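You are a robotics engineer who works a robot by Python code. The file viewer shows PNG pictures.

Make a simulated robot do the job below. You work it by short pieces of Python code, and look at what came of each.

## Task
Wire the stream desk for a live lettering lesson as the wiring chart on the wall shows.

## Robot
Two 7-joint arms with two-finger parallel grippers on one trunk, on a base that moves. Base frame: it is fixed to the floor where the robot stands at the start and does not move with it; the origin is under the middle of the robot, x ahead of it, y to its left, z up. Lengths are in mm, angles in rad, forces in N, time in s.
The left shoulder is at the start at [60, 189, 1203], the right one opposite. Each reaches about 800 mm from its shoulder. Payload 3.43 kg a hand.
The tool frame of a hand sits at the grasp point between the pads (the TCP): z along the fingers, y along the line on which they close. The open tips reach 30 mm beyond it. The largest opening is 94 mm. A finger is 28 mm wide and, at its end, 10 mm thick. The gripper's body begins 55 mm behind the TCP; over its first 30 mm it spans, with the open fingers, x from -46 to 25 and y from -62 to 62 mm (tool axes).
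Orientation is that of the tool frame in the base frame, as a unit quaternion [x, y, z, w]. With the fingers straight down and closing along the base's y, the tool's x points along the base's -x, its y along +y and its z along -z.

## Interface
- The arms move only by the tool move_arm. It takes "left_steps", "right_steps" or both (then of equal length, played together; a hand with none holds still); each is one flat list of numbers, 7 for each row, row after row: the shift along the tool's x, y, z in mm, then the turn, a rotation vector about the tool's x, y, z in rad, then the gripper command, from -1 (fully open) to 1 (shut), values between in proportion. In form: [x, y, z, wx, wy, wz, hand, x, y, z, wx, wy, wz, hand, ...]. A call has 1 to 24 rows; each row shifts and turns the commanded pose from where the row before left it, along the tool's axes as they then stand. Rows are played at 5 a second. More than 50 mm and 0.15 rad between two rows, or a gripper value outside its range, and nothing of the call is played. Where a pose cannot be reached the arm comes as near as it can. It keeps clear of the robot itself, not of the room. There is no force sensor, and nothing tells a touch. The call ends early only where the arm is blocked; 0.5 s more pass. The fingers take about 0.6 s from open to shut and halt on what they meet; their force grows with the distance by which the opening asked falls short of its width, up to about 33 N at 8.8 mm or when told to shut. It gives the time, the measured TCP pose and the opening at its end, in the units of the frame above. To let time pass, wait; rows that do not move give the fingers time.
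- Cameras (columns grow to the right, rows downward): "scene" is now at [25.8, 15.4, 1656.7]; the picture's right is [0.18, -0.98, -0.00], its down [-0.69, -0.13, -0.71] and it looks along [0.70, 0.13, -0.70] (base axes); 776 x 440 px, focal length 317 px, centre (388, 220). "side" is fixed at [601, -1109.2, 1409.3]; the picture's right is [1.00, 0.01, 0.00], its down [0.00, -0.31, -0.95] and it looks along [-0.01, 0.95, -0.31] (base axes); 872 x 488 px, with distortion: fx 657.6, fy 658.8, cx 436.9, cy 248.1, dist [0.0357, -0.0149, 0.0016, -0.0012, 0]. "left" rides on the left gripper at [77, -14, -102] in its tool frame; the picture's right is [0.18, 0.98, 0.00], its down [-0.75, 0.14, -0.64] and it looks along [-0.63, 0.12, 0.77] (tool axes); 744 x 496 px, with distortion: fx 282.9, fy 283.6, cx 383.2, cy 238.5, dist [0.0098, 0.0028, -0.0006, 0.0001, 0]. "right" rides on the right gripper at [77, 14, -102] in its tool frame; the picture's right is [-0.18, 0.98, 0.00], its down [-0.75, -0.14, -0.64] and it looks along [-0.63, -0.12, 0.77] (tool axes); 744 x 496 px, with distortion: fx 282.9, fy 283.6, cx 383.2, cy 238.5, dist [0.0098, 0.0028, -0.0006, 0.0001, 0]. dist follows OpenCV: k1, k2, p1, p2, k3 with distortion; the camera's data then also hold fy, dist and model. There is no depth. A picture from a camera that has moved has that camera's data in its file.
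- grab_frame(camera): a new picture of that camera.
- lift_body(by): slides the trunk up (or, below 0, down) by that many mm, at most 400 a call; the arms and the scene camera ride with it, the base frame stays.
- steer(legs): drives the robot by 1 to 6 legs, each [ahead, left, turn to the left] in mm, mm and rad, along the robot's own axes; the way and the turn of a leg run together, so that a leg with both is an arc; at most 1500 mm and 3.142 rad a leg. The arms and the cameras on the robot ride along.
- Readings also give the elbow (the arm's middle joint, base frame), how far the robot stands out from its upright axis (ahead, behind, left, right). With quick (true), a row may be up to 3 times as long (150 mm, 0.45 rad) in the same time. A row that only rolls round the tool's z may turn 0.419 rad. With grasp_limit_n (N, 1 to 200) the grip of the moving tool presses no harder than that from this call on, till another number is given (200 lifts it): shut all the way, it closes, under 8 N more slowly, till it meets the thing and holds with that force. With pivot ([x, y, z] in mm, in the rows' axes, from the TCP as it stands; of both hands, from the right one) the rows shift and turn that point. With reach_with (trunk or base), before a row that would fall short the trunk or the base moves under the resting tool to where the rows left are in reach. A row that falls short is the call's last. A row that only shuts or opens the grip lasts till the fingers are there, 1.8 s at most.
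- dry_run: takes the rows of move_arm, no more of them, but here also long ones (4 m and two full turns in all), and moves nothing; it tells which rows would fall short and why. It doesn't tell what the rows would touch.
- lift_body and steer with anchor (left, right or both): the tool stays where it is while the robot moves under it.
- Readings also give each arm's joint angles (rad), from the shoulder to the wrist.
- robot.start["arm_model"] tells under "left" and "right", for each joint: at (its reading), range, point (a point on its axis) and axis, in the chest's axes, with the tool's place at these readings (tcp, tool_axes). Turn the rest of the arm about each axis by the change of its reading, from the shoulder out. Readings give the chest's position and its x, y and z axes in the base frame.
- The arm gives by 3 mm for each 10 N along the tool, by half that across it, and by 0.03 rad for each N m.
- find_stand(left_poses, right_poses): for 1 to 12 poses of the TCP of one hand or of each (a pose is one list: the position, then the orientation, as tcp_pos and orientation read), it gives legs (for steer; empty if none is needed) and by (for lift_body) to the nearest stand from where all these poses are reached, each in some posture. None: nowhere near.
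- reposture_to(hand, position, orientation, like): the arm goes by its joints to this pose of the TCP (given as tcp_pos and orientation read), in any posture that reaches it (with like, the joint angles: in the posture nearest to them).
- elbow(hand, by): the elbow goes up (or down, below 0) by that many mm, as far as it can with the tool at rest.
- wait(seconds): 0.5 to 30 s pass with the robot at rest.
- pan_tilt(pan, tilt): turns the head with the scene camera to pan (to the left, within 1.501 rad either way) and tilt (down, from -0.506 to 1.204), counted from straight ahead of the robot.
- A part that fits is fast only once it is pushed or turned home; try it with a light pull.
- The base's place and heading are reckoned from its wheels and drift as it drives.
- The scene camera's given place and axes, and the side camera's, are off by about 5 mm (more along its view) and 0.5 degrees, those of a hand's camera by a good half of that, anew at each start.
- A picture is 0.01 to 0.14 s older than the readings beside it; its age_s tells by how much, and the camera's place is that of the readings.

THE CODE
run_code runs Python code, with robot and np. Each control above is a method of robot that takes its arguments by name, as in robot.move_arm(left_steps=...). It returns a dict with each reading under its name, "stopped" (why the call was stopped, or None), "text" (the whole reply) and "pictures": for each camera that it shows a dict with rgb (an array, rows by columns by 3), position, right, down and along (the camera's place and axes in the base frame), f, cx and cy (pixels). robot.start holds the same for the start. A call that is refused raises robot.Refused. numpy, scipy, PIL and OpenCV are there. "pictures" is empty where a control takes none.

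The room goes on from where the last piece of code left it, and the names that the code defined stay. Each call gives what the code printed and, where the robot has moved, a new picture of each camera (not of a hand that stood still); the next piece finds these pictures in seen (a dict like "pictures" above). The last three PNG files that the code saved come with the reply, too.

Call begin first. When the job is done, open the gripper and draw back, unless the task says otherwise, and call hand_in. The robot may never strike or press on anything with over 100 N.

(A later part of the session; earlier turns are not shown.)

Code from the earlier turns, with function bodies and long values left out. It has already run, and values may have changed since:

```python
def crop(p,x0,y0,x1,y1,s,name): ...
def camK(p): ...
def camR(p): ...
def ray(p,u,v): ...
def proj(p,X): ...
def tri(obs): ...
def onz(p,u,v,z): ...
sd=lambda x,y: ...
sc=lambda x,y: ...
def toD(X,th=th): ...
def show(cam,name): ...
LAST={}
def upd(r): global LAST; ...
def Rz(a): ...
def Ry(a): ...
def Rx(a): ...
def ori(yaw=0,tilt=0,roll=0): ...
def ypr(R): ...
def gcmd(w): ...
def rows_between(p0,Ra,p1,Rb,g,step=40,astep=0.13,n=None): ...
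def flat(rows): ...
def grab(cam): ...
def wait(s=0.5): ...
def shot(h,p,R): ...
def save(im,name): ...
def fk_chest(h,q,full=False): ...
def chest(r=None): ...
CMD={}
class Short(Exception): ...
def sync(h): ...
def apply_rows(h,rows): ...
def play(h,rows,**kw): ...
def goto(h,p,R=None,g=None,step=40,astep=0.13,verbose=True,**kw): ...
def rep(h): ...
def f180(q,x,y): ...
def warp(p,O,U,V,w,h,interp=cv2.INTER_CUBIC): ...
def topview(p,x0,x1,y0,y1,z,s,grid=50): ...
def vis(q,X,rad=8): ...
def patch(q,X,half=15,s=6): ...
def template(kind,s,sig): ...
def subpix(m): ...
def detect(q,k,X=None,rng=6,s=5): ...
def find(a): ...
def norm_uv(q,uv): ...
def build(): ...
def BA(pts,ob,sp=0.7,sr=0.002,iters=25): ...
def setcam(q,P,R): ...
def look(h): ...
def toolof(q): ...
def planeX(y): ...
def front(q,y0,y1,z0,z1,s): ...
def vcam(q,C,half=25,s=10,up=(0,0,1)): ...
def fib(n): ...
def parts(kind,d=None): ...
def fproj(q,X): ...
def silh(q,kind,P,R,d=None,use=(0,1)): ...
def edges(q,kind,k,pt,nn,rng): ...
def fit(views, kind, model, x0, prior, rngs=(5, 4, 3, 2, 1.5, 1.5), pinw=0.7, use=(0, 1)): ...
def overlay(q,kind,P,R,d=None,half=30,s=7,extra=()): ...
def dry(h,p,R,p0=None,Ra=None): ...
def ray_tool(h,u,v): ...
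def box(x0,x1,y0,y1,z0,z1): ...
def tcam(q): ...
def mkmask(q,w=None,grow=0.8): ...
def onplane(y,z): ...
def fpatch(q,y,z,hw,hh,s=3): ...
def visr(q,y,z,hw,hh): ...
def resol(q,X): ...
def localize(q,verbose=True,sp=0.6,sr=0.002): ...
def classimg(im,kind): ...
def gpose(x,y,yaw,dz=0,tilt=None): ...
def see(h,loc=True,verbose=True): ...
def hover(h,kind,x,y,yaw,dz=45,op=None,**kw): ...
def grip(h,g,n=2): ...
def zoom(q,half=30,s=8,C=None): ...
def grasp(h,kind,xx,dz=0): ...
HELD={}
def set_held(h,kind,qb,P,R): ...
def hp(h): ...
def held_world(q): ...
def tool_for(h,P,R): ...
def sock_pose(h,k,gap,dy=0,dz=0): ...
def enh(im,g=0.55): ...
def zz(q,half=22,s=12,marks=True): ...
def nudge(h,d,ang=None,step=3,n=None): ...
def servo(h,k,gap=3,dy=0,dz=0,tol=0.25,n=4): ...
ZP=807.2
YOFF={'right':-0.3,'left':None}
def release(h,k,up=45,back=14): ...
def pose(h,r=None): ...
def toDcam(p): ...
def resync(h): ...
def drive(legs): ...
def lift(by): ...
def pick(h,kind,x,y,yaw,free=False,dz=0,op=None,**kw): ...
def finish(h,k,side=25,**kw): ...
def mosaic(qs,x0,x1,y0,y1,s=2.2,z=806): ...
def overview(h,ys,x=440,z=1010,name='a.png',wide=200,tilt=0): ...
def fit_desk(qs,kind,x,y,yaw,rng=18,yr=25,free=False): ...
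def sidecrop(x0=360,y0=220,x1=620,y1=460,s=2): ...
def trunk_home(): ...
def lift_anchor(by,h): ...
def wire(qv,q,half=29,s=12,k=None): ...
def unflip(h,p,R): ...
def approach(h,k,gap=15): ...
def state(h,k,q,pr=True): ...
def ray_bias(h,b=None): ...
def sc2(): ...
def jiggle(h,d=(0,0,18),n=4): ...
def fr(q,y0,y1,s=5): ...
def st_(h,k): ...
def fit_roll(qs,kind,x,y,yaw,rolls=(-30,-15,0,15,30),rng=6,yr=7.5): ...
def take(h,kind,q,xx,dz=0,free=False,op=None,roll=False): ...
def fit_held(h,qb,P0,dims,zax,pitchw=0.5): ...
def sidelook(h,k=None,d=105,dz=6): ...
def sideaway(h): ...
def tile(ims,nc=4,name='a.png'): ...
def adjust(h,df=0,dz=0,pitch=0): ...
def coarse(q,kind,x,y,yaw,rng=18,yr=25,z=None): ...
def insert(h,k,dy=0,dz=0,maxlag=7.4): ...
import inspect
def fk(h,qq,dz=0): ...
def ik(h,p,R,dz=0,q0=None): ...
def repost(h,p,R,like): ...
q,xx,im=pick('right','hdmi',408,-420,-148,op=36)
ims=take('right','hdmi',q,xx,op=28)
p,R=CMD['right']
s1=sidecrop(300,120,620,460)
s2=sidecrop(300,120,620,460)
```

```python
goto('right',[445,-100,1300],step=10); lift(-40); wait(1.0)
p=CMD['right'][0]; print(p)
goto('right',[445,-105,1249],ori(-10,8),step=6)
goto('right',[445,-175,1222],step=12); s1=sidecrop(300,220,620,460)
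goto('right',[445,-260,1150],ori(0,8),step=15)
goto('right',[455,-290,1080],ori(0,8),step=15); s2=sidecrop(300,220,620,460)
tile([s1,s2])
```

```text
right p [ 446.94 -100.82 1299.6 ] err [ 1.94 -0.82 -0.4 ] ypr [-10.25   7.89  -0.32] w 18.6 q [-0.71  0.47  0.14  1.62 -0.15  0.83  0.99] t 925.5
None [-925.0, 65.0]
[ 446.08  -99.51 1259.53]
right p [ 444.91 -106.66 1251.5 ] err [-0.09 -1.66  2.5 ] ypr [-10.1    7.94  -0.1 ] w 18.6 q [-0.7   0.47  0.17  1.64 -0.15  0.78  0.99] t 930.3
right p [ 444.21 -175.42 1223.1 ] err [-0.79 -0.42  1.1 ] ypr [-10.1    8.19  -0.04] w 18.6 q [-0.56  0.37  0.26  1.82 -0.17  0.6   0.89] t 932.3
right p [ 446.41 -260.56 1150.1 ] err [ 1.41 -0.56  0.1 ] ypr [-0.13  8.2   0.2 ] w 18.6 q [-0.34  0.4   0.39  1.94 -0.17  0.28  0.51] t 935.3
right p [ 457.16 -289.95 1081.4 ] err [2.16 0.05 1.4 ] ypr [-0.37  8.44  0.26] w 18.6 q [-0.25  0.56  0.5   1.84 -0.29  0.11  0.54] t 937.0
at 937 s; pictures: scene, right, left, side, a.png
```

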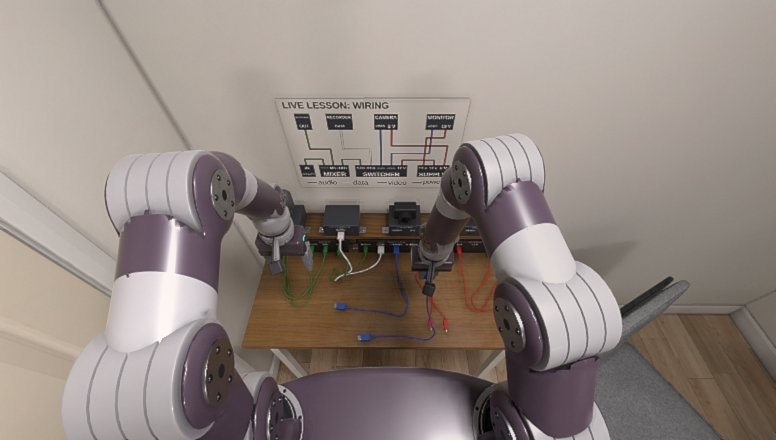

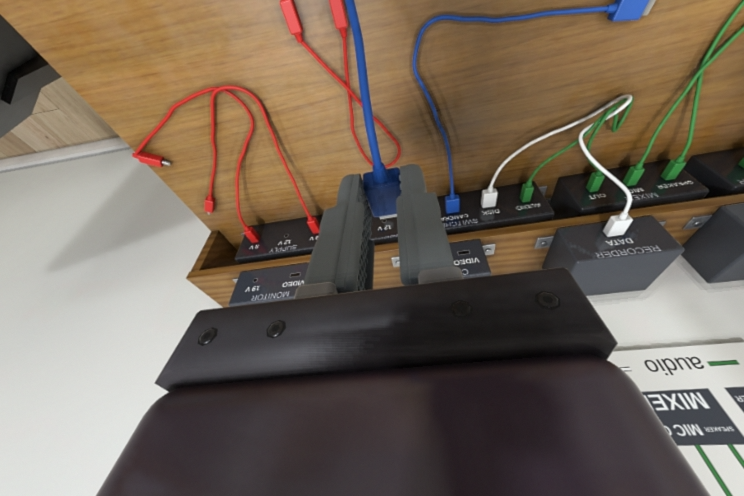

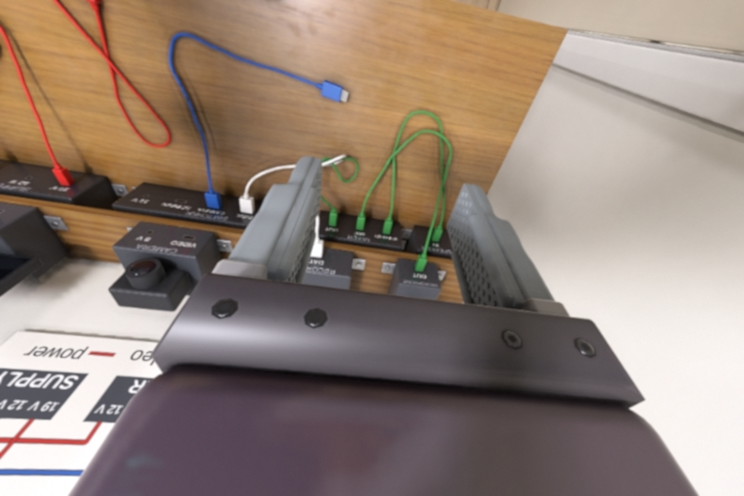

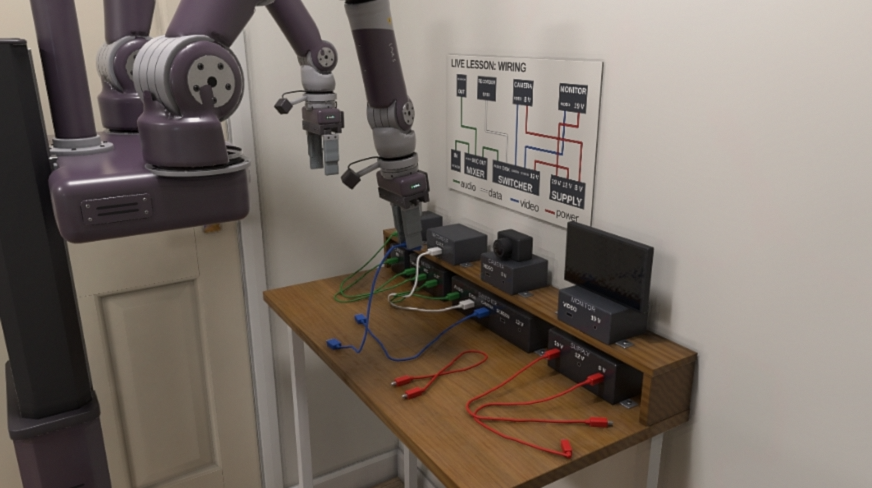

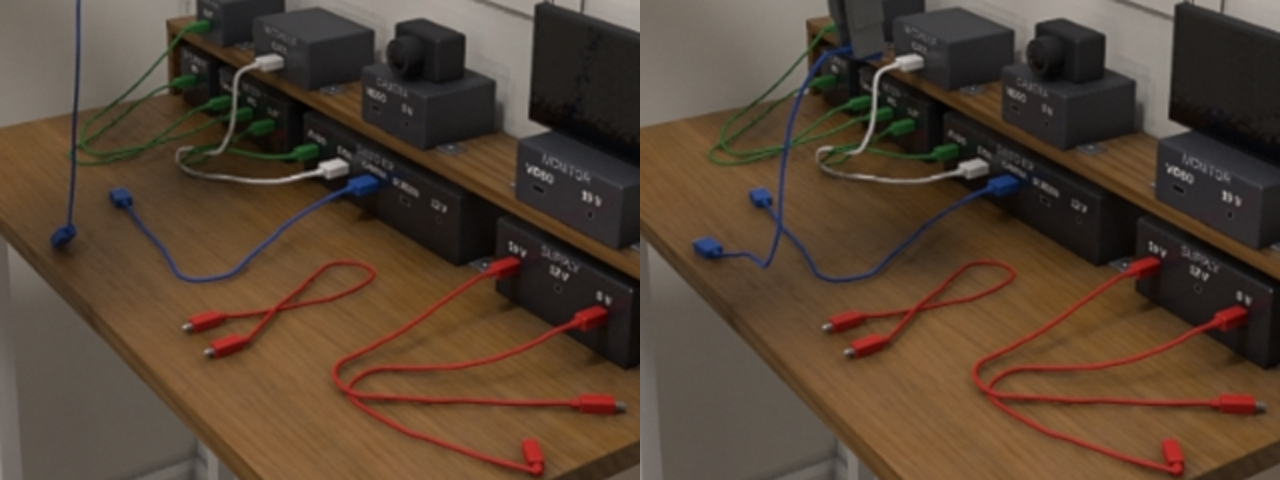

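```python
lift_anchor(-150,'right')
goto('right',[520,-275,985],ori(0,8),step=15)
goto('right',[570,-273,920],ori(0,10),step=15)
approach('right','SW_SCR',25); q=see('right'); print(state('right','SW_SCR',q))
qr=sidelook('right',d=105,dz=10)
tile([wire(qr,q,29,12),zz(q,s=9)])
```

```text
None [-775.0, 215.0]
right p [ 519.59 -275.5   985.1 ] err [-0.41 -0.5   0.1 ] ypr [0.24 8.09 0.2 ] w 18.6 q [-0.24  0.58  0.39  1.63 -0.08  0.41  0.31] t 945.1
right p [ 570.39 -273.88  920.5 ] err [ 0.39 -0.88  0.5 ] ypr [ 0.13 10.03 -0.13] w 18.6 q [-0.23  0.85  0.37  1.38 -0.11  0.38  0.32] t 946.7
right p [ 595.35 -273.37  884.6 ] err [ 0.28 -0.86 -0.18] ypr [-0.24 10.57 -0.26] w 18.6 q [-0.22  1.01  0.33  1.23 -0.11  0.4   0.33] t 947.9
right p [ 624.77 -273.16  870.7 ] err [-0.29 -0.65  0.92] ypr [-0.32 22.68 -0.2 ] w 18.6 q [-0.23  0.98  0.51  1.11 -0.56  0.18  0.76] t 949.1
 loc right n 38 3 dx [-0.79 -0.03 -0.34  0.41  0.15 -2.56] res 0.11
(array([-25.56,  -0.84,  -0.43]), array([-0.,  0.,  0.]), array([-25.,   0.,   0.]))
 loc left n 6 0 dx [-0.93 -0.73 -0.28 -0.67  1.01 -1.13] res 0.15
at 955 s; pictures: scene, right, left, side, a.png
```

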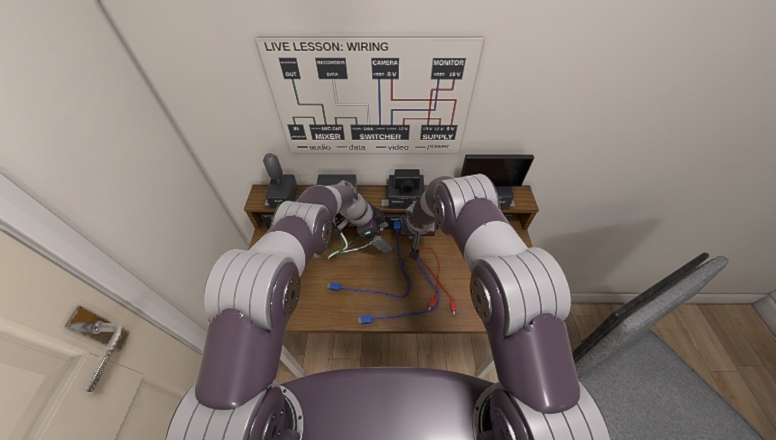

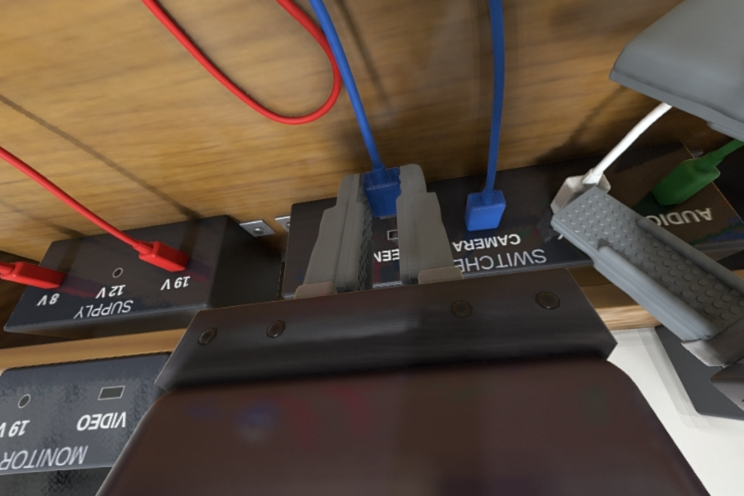

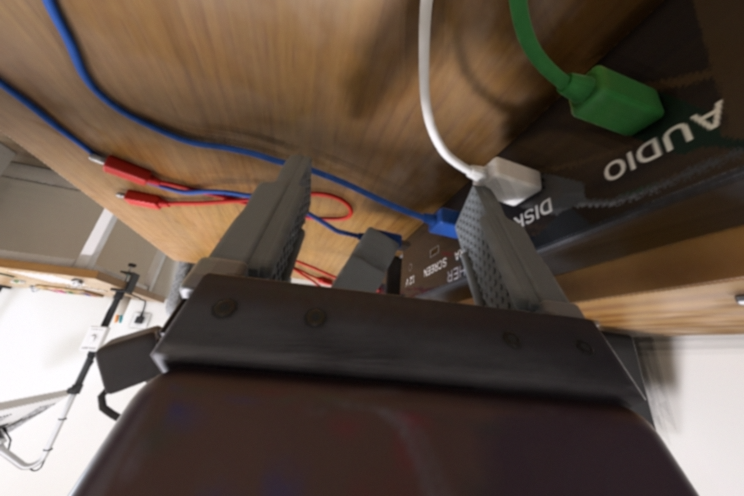

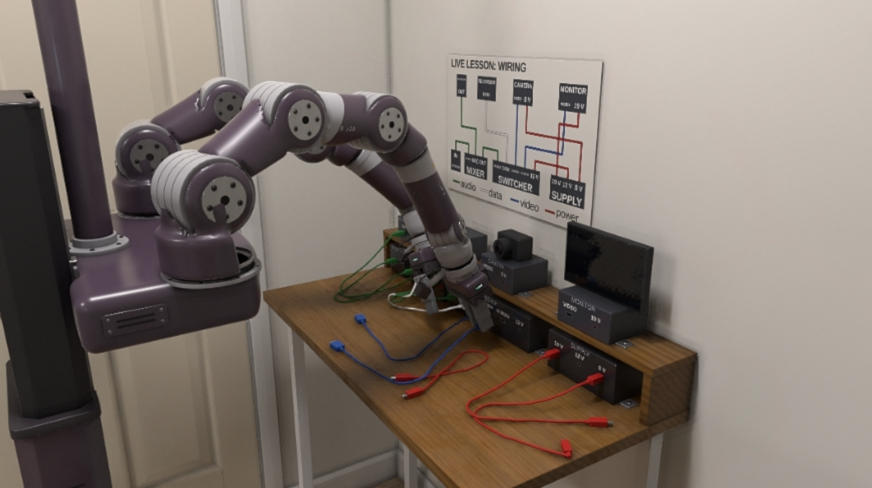

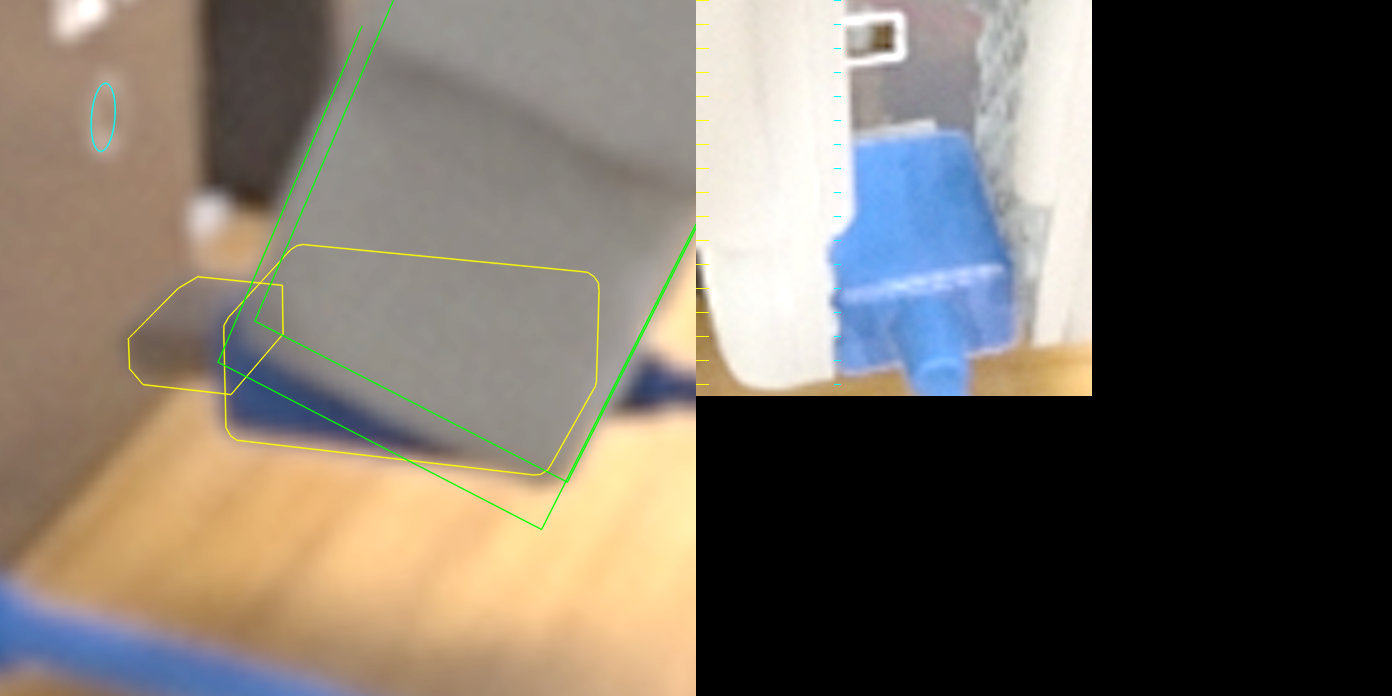

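```python
adjust('right',0.3,0.3,0); sideaway('right'); goto('left',[440,20,1010],ori(0,0)); tile(finish('right','SW_SCR'))
```

```text
left p [ 438.34   20.18 1009.2 ] err [-1.66  0.18 -0.8 ] ypr [ 0.23  0.11 -0.03] w 79.6 q [ 0.05  0.07  0.94  1.55  0.    0.58 -0.04] t 959.6
 loc right n 38 3 dx [-0.74 -0.32 -0.53 -0.72  0.12 -2.98] res 0.1
 start [-3.27  0.3   0.17] [-0.26  0.26  0.06] base [0.36 0.92 0.73]
 depth/lag/z 1.0/2.0/0.2 1.7/3.3/0.2 2.6/4.4/0.2 3.4/5.6/0.2 4.2/6.8/0.2 8.1/4.9/0.2 8.1/6.4/0.2 end [8.13 0.03 0.21] click True
 pull test: moved 0.09
 loc right n 36 3 dx [-0.35 -0.55 -1.32 -0.8  -0.7  -2.54] res 0.07
OK True
at 977 s; pictures: scene, right, left, side, a.png
```

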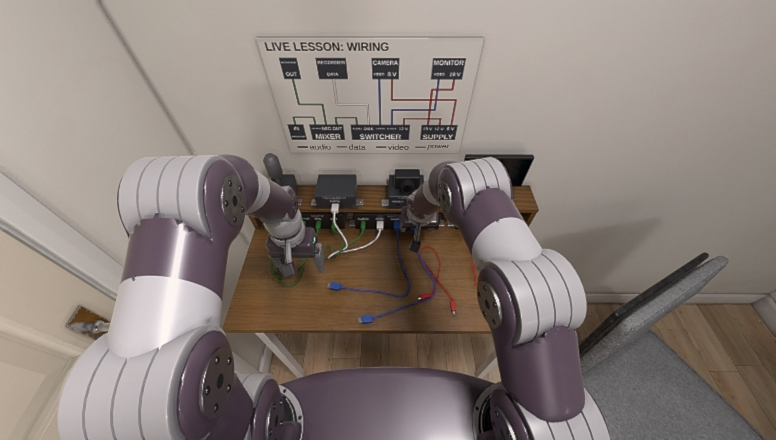

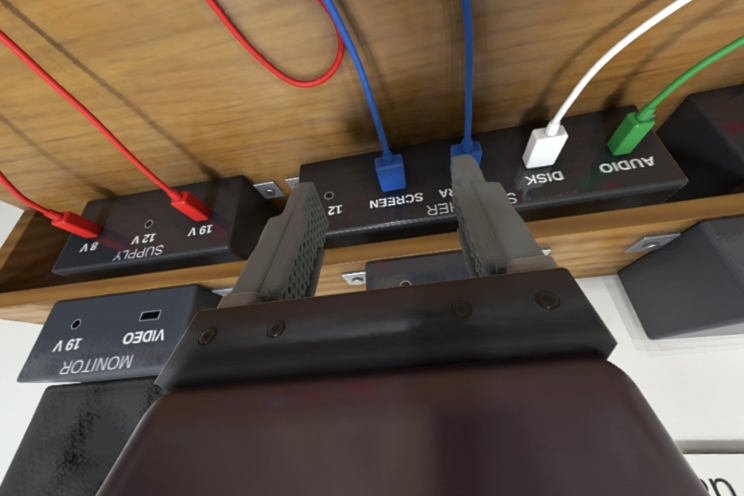

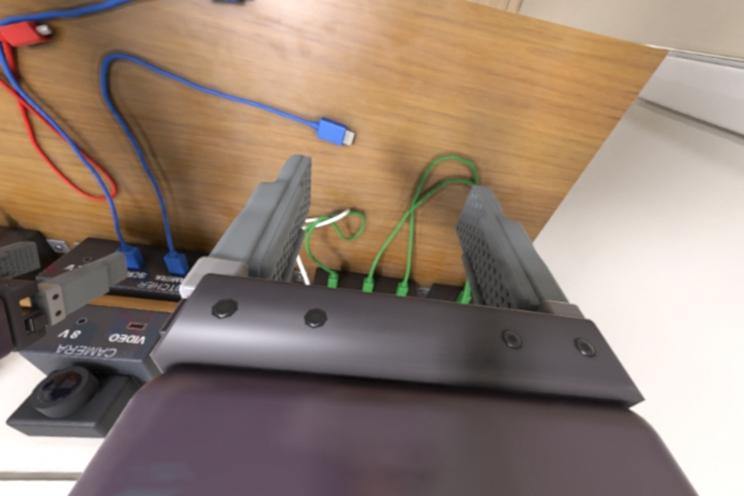

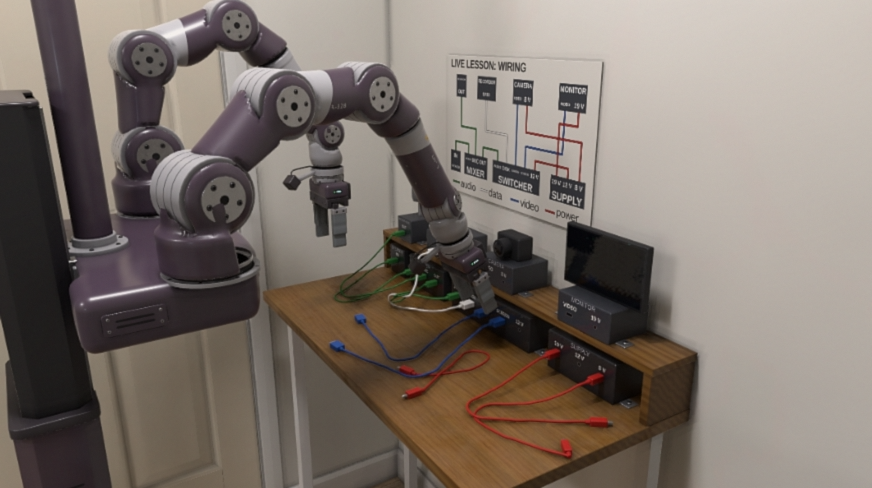

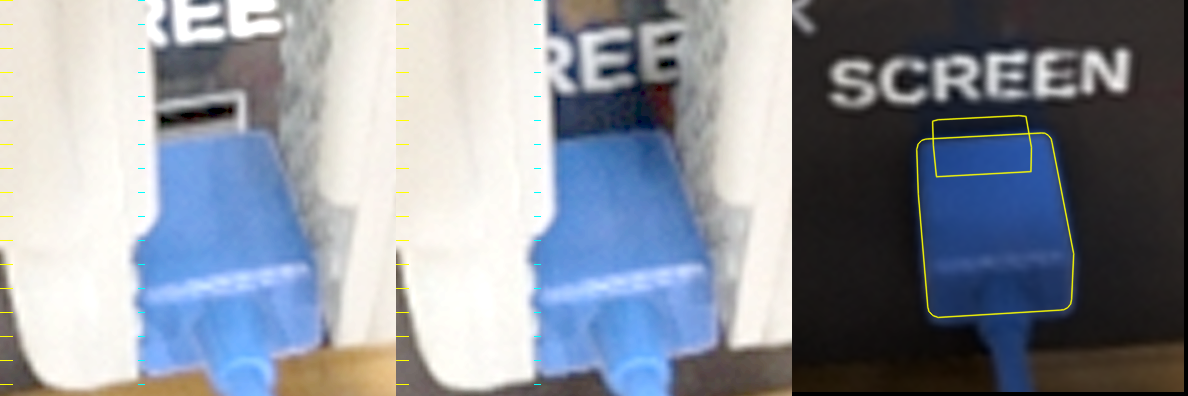

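```python
goto('right',[500,-290,1000],ori(0,5))
qs=overview('right',[-290,-470],x=430,wide=260)
```

```text
right p [ 500.27 -290.94 1001.5 ] err [ 0.27 -0.94  1.5 ] ypr [-0.06  5.26 -0.01] w 69.6 q [-0.21  0.52  0.38  1.69 -0.05  0.46  0.26] t 978.6
at 983 s; pictures: scene, right, side, a.png
```

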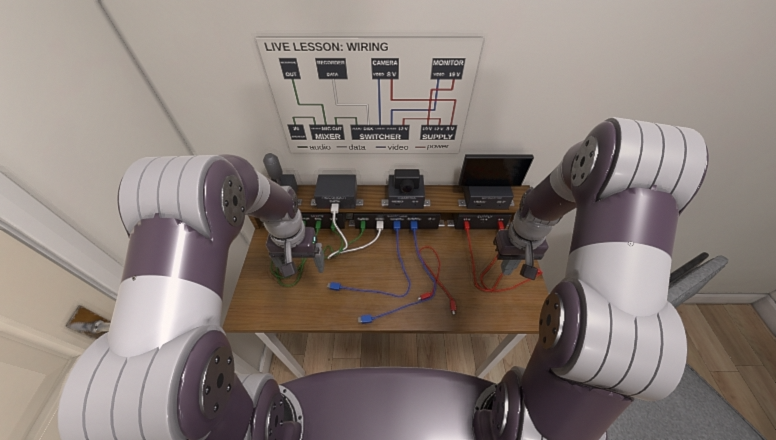

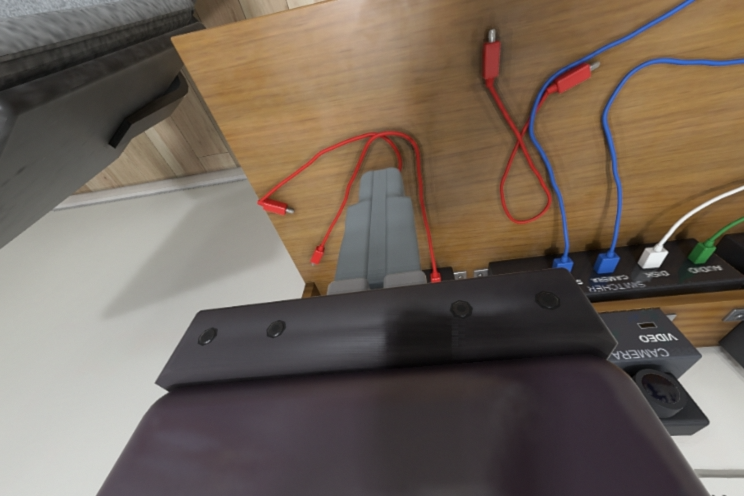

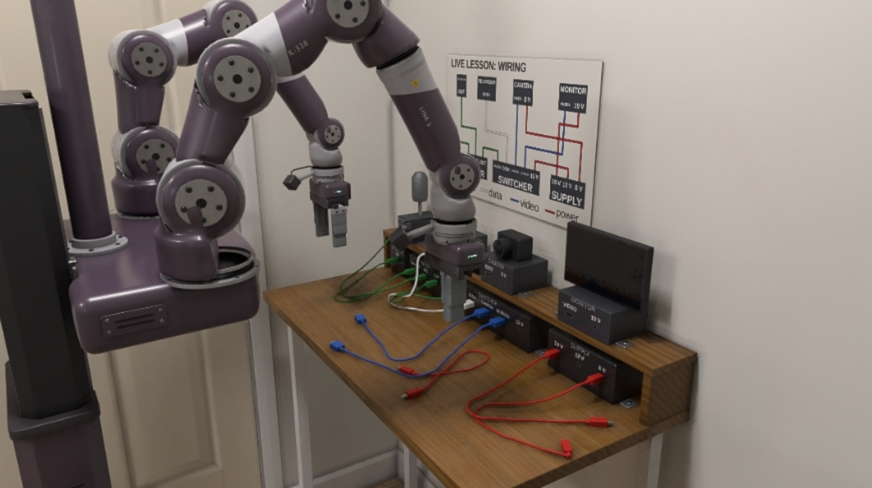

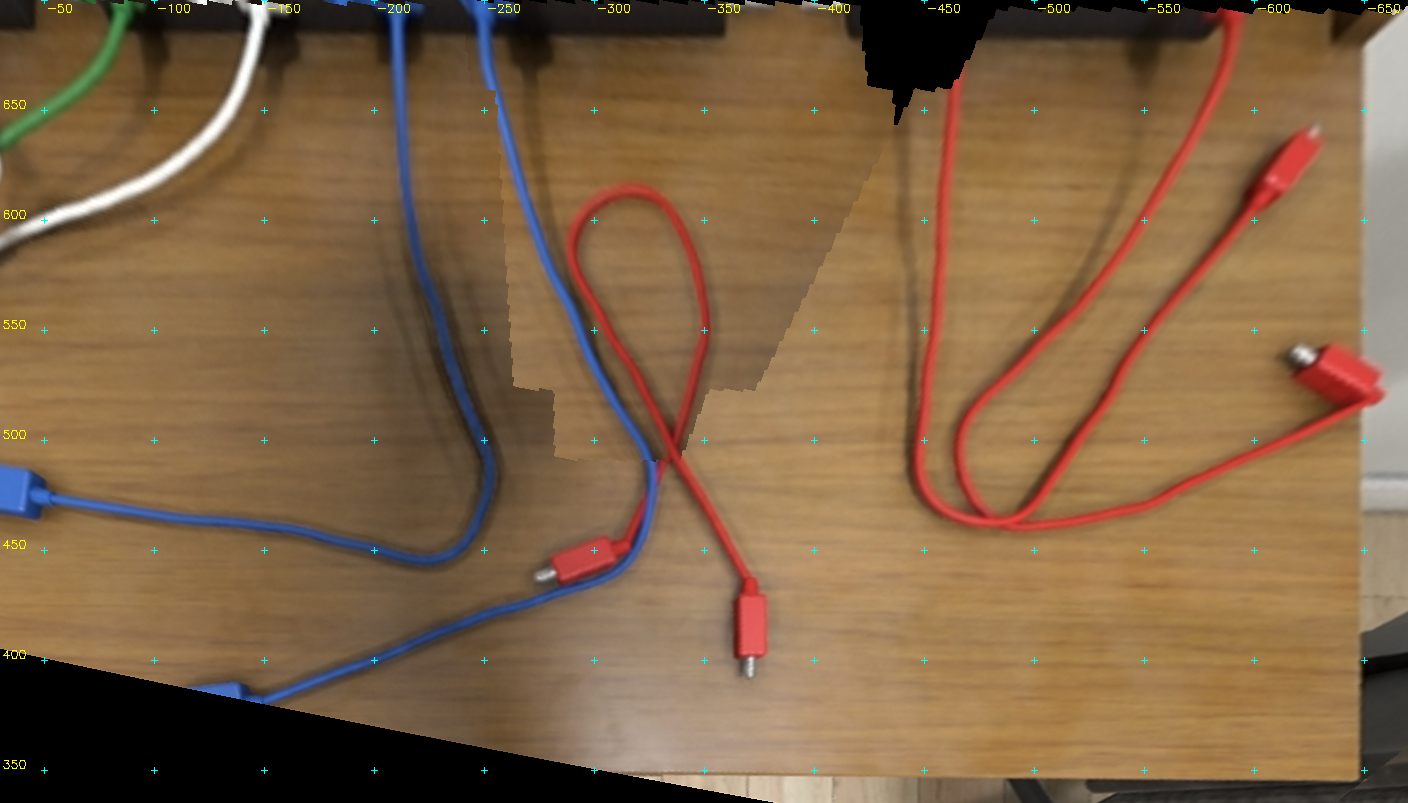

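```python
for yw in(178,175,172,168): print(yw,ik('right',*gpose(402,-371,yw)))
goto('right',[440,-400,1000],ori(85,5))
goto('right',[440,-380,940],ori(160,12))
for yw in (175,172): print(dry('right',*gpose(402,-371,yw,0)))
```

```text
178 (array([-0.03,  1.34, -0.21,  1.77, -0.05,  0.62, -3.  ]), 18.9, 0.0)
175 (array([-0.02,  1.34, -0.2 ,  1.76, -0.02,  0.62, -3.  ]), 16.6, 0.0)
172 (array([ 0.  ,  0.7 ,  1.28,  0.57,  0.03,  0.96, -3.  ]), 11.0, 0.0)
168 (array([ 0.03,  0.7 ,  1.29,  0.57,  0.06,  0.96, -3.  ]), 4.9, 0.0)
right p [ 441.19 -401.55 1001.8 ] err [ 1.19 -1.55  1.8 ] ypr [85.27  4.83 -0.06] w 0.0 q [ 0.13  0.38  0.47  1.86  0.2   0.45 -1.79] t 986.1
right p [ 440.81 -381.34  941.3 ] err [ 0.81 -1.34  1.3 ] ypr [160.07  12.16   0.2 ] w 0.0 q [ 0.05  0.59  0.51  1.63  0.1   0.61 -2.93] t 988.6
right hand would fall short: row 3 (row 3: joint 6, 7 at its end (1 is at the shoulder); short by 35.0 mm and 0.105 rad; no clear posture reaches the last pose from here; it does with the base -71.0 mm ahead and -71.0 to the left; it does with the tool turned by [0.209, 0.122, -0.105] rad about the base axes; with reach_with the robot looks for a place from which the rows are in reach)
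right hand would fall short: row 3 (row 3: joint 6, 7 at its end (1 is at the shoulder); short by 24.0 mm and 0.07 rad; no clear posture reaches the last pose from here; it does with the base -71.0 mm ahead and -71.0 to the left; it does with the tool turned by [0.227, 0.105, -0.105] rad about the base axes; with reach_with the robot looks for a place from which the rows are in reach)
at 989 s; pictures: scene, right, side
```

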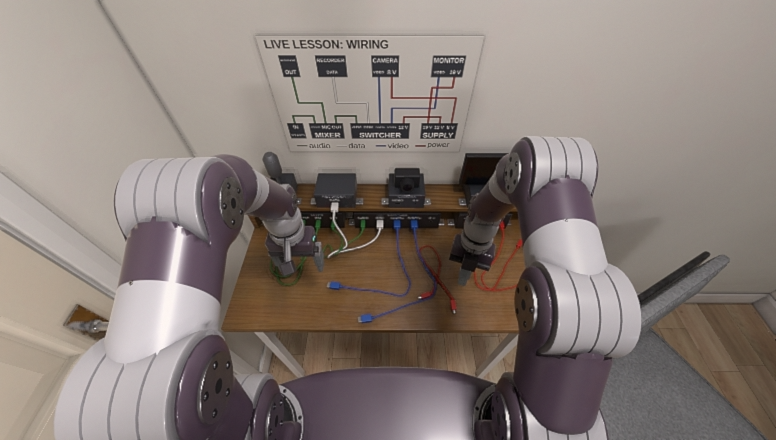

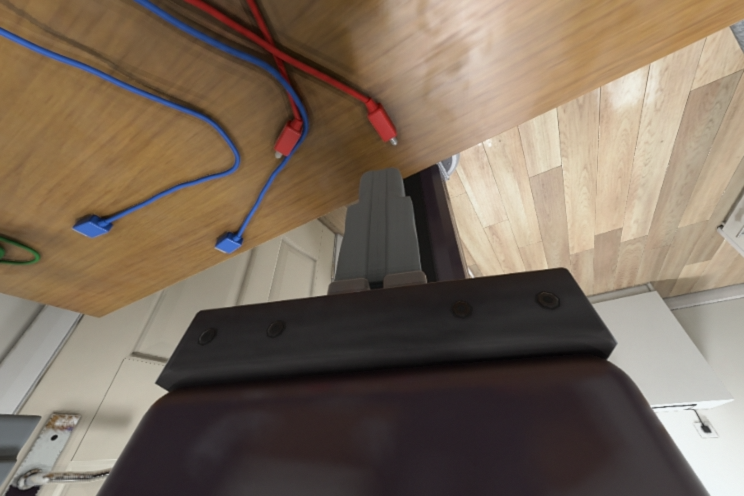

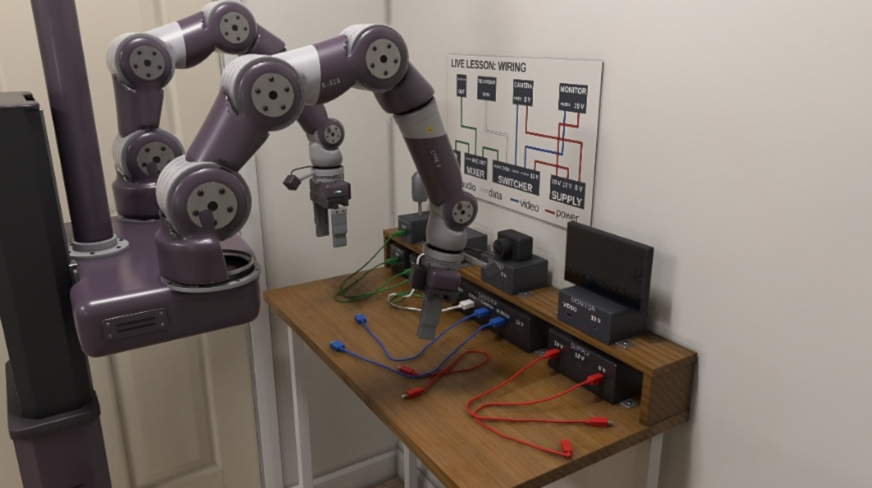

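```python
goto('right',*gpose(402,-366,156,45),g=gcmd(40)); q=see('right',False)
xx,P,R=fit_desk(q,'pow',402,-371,179); im=overlay(q,'pow',P,R,half=40,s=6)
c=np.array(xx[:2])-14.5*Rz(xx[2])[:2,0]; sh=c+15.5*Rz(156)[:2,0]; print(c,sh)
p,R=gpose(sh[0],sh[1],156,0.5); print(dry('right',p,R))
goto('right',p+[0,0,20],R,step=15); goto('right',p,R,step=6)
grip('right',gcmd(24),2); grip('right',gcmd(16),2); grip('right',gcmd(9),3); print(LAST['right_grip_width'])
grip('right',gcmd(26),3); q=see('right',False)
xx,P,R=fit_desk(q,'pow',sh[0],sh[1],156,rng=8,yr=20); tile([im,overlay(q,'pow',P,R,half=40,s=6)])
```

```text
right p [ 425.38 -377.33  882.  ] err [-1.74 -0.14  1.4 ] ypr [156.15  22.45   0.13] w 40.1 q [ 0.09  0.83  0.5   1.47  0.19  0.72 -2.97] t 989.5
 plug pow [ 402.39 -370.1   179.75    0.     -0.46    0.47] e 0.18 n 127 coarse 0.88
[ 416.89 -370.16] [ 402.73 -363.85]
every row is in reach
right p [ 429.01 -376.35  856.3 ] err [ 1.15 -1.31  0.2 ] ypr [156.26  22.45   0.1 ] w 40.1 q [ 0.08  0.9   0.51  1.42  0.2   0.7  -2.98] t 990.9
right p [ 428.44 -375.03  838.2 ] err [0.59 0.01 2.1 ] ypr [156.26  22.45   0.1 ] w 40.1 q [ 0.08  0.96  0.51  1.37  0.2   0.68 -2.99] t 992.0
12.1
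 plug pow [ 406.93 -365.37  166.89   -0.02   -0.27    0.2 ] e 0.23 n 104 coarse 0.81
at 996 s; pictures: scene, right, side, a.png
```

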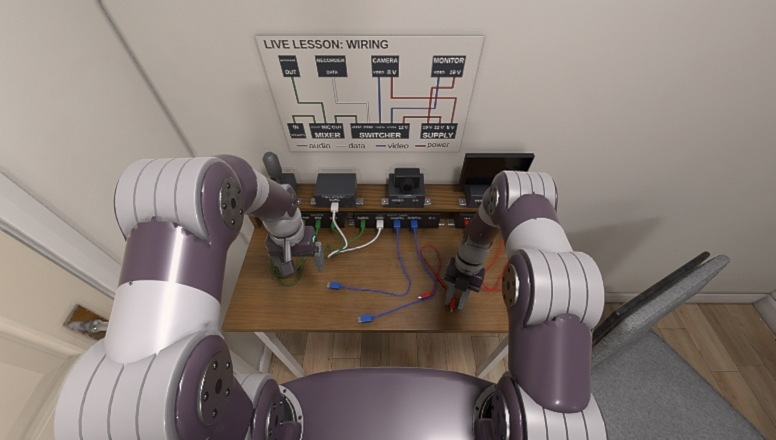

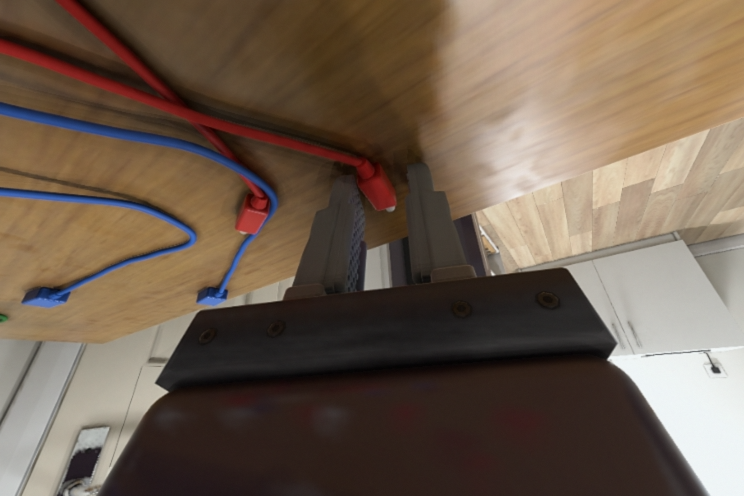

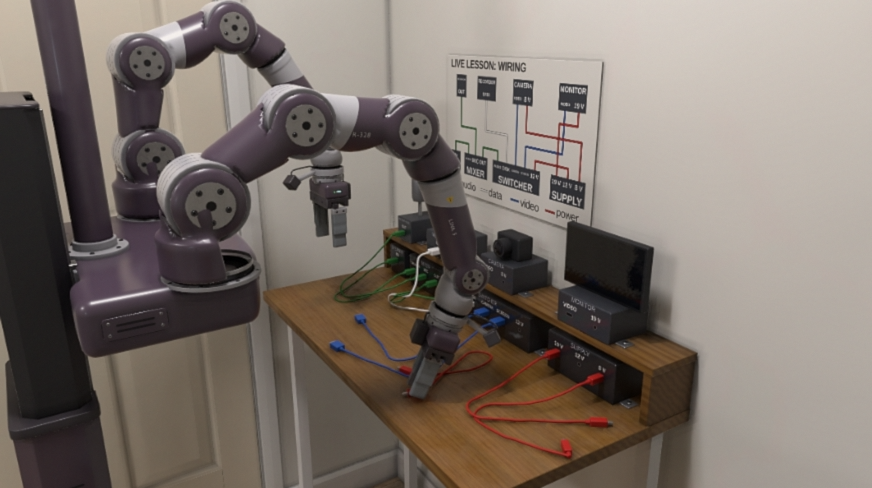

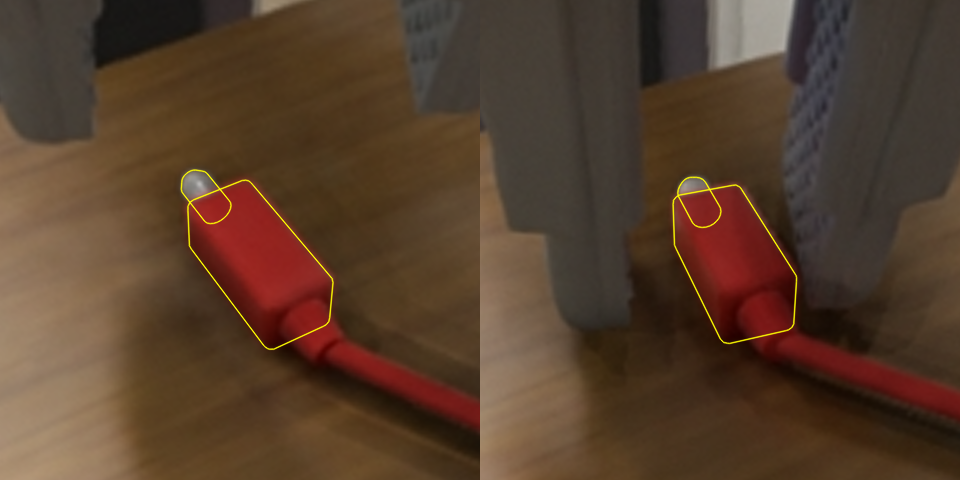

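```python
c=np.array(xx[:2])-14.5*Rz(xx[2])[:2,0]; sh=c+14.5*Rz(156)[:2,0]
p,R=gpose(sh[0],sh[1],156,0); off=np.clip(toolof(q)[0]-q['cmd'][0],-3,3)*0.6
goto('right',p-off,R,step=6); grip('right',gcmd(16),2); grip('right',1,3); qb=see('right',False); print(LAST['right_grip_width'])
pt,Rt=toolof(qb); yw=ypr(Rt)[0]; print(pt,ypr(Rt))
ims=[]
for f in (25.5,27.5,29.5):
    P=pt+Rz(yw)@[f,0,0]; P[2]=ZP
    set_held('right','pow',qb,P,Rz(yw)); HELD['right']['t'][1]=YOFF['right']
    ims.append(enh(overlay(qb,'pow',*held_world(qb),s=9,half=25)))
tile(ims); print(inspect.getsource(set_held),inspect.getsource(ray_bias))
```

```text
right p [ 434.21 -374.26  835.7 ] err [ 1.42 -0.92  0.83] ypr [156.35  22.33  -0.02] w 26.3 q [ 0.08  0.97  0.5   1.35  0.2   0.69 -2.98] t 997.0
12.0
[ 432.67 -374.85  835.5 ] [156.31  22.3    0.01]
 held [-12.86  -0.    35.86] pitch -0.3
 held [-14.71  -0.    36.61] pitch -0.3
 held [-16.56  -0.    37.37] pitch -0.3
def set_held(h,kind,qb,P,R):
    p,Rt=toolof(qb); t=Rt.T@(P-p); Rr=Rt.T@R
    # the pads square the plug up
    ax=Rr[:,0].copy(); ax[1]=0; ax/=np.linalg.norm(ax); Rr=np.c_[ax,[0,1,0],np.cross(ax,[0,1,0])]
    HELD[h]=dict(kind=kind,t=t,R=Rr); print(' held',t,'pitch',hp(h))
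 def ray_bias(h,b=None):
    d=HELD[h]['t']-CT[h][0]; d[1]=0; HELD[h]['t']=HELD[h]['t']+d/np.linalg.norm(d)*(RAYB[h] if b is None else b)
at 999 s; pictures: scene, right, side, a.png
```

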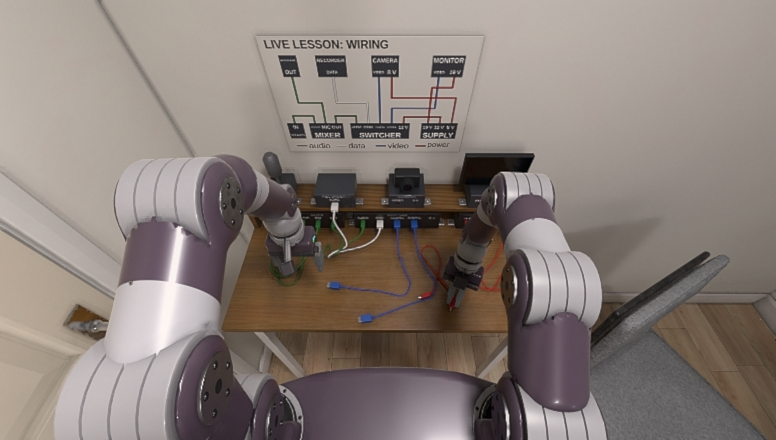

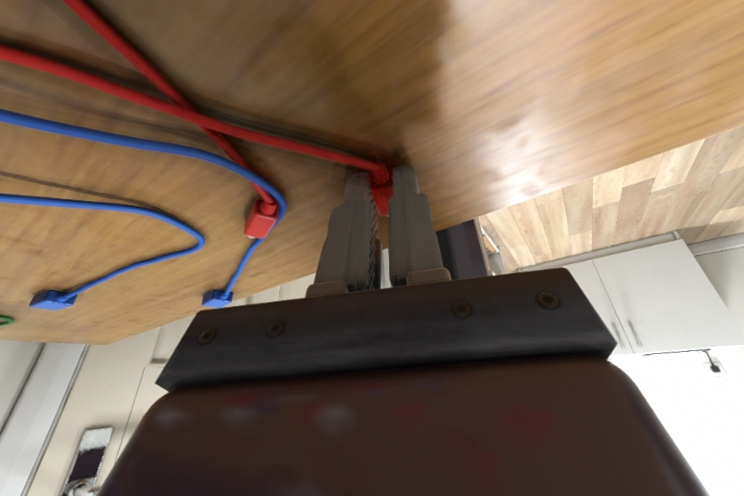

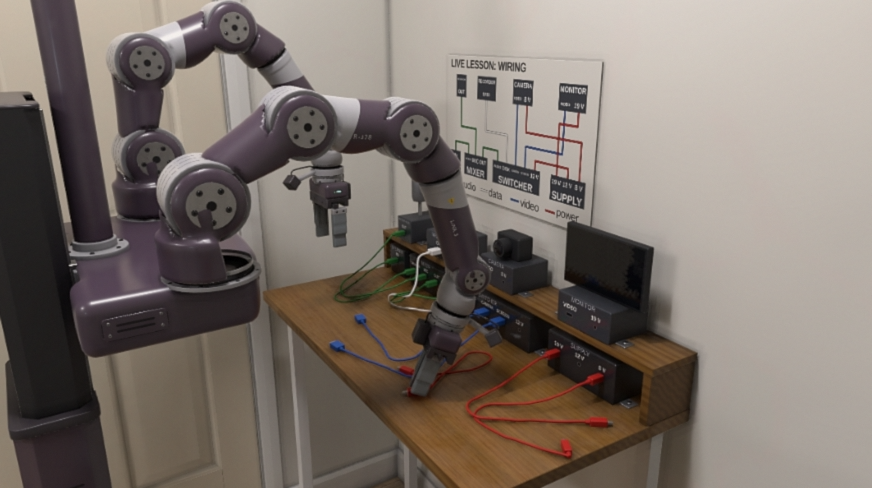

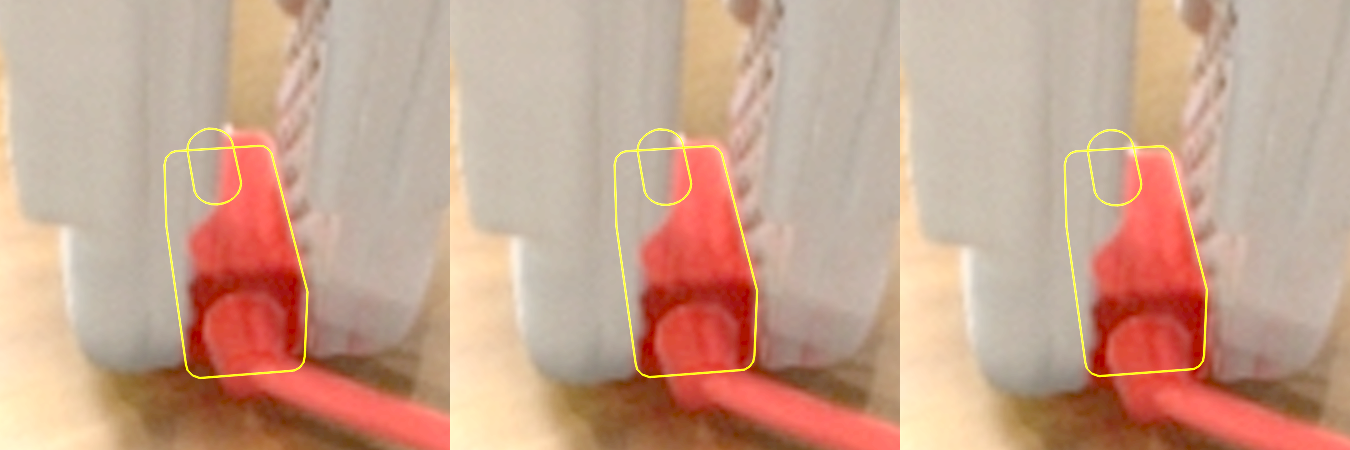

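```python
P=pt+Rz(yw)@[28.7,0,0]; P[2]=ZP
set_held('right','pow',qb,P,Rz(yw)); HELD['right']['t'][1]=YOFF['right']; ray_bias('right'); HELD['right']['qb']=qb
p,R=CMD['right']; goto('right',p+[5,-3,50],ori(152,20),step=15)
goto('right',[480,-410,1010],ori(110,10),step=25); s1=sidecrop()
goto('right',[520,-460,1110],ori(60,8),step=20); s2=sidecrop()
lift(100); s3=sidecrop()
tile([s1,s2,s3])
```

```text
held [-15.82  -0.    37.07] pitch -0.3
right p [ 439.78 -377.43  885.2 ] err [ 1.99 -1.09  0.33] ypr [152.59  20.19   0.01] w 12.0 q [ 0.09  0.81  0.5   1.46  0.21  0.7  -2.93] t 1000.5
right p [ 482.46 -411.37 1010.3 ] err [ 2.46 -1.37  0.3 ] ypr [110.27   9.62   0.15] w 12.0 q [ 0.17  0.48  0.42  1.63  0.23  0.71 -2.27] t 1002.2
right p [ 520.69 -461.41 1110.8 ] err [ 0.69 -1.41  0.8 ] ypr [60.18  8.03  0.  ] w 12.0 q [ 0.27  0.41  0.27  1.54  0.17  0.89 -1.42] t 1004.1
None [-875.0, 115.0]
at 1007 s; pictures: scene, right, left, side, a.png
```

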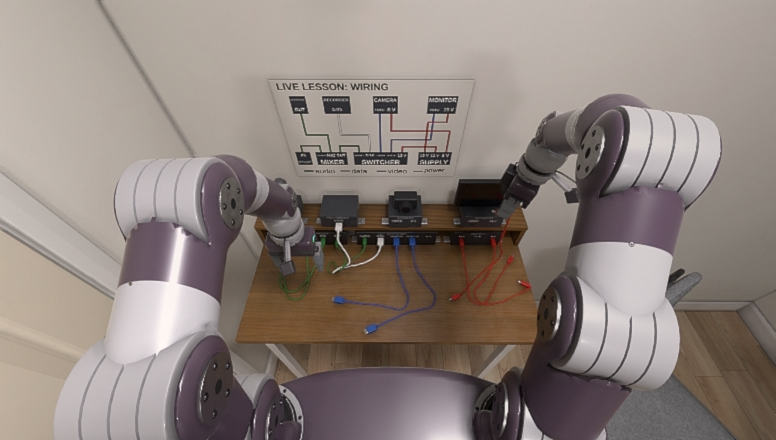

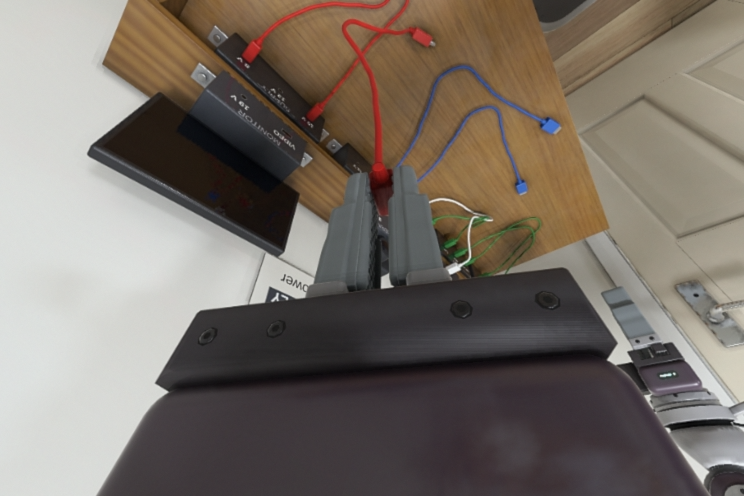

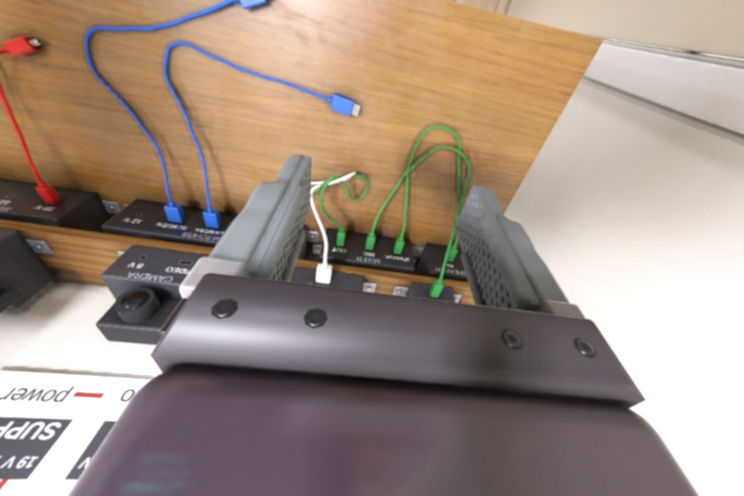

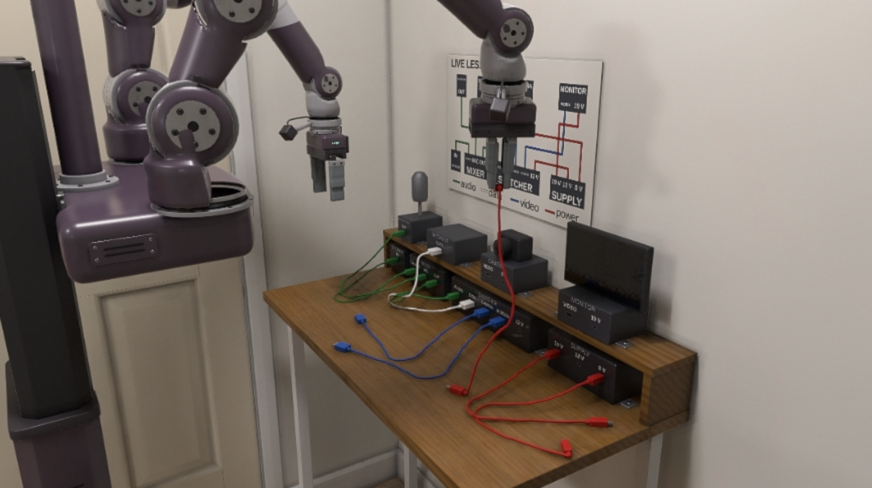

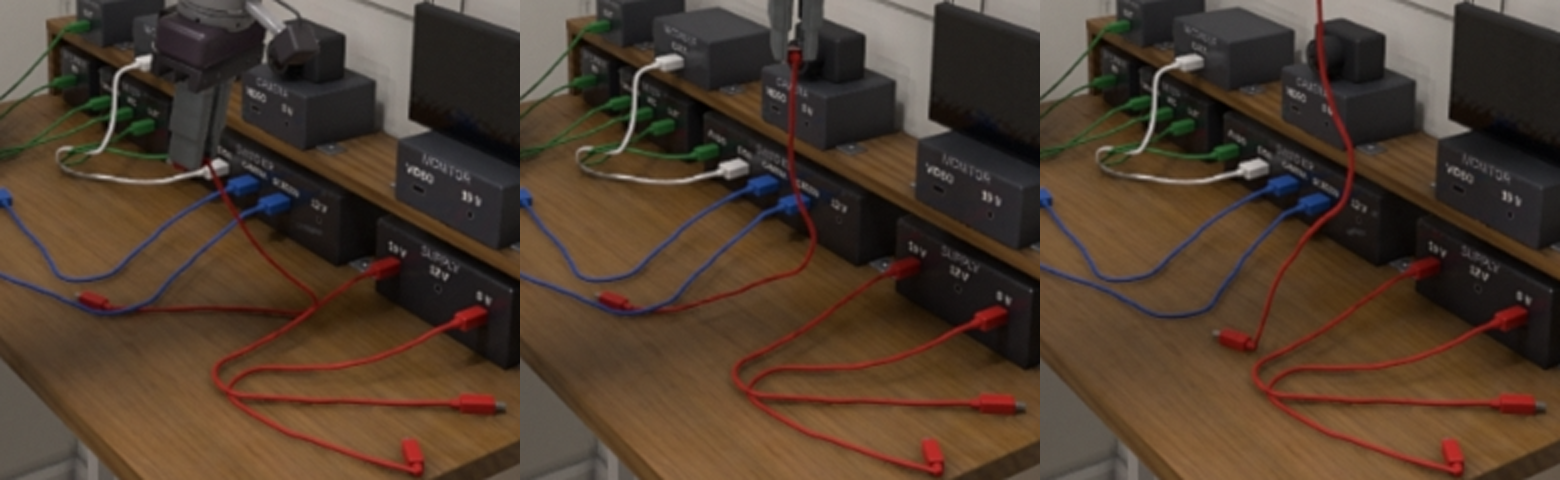

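```python
lift(85)
goto('right',[455,-575,1297],ori(0,8),step=12); wait(2.5); s1=sidecrop(340,200,620,488); ql=grab('scene')
tile([s1])
```

```text
None [-960.0, 30.0]
right p [ 455.25 -574.79 1298.1 ] err [0.25 0.21 1.1 ] ypr [ 0.22  8.02 -0.01] w 12.0 q [ 0.55  0.29  0.28  1.72  0.11  0.73 -0.62] t 1013.5
at 1017 s; pictures: scene, right, left, side, a.png
```

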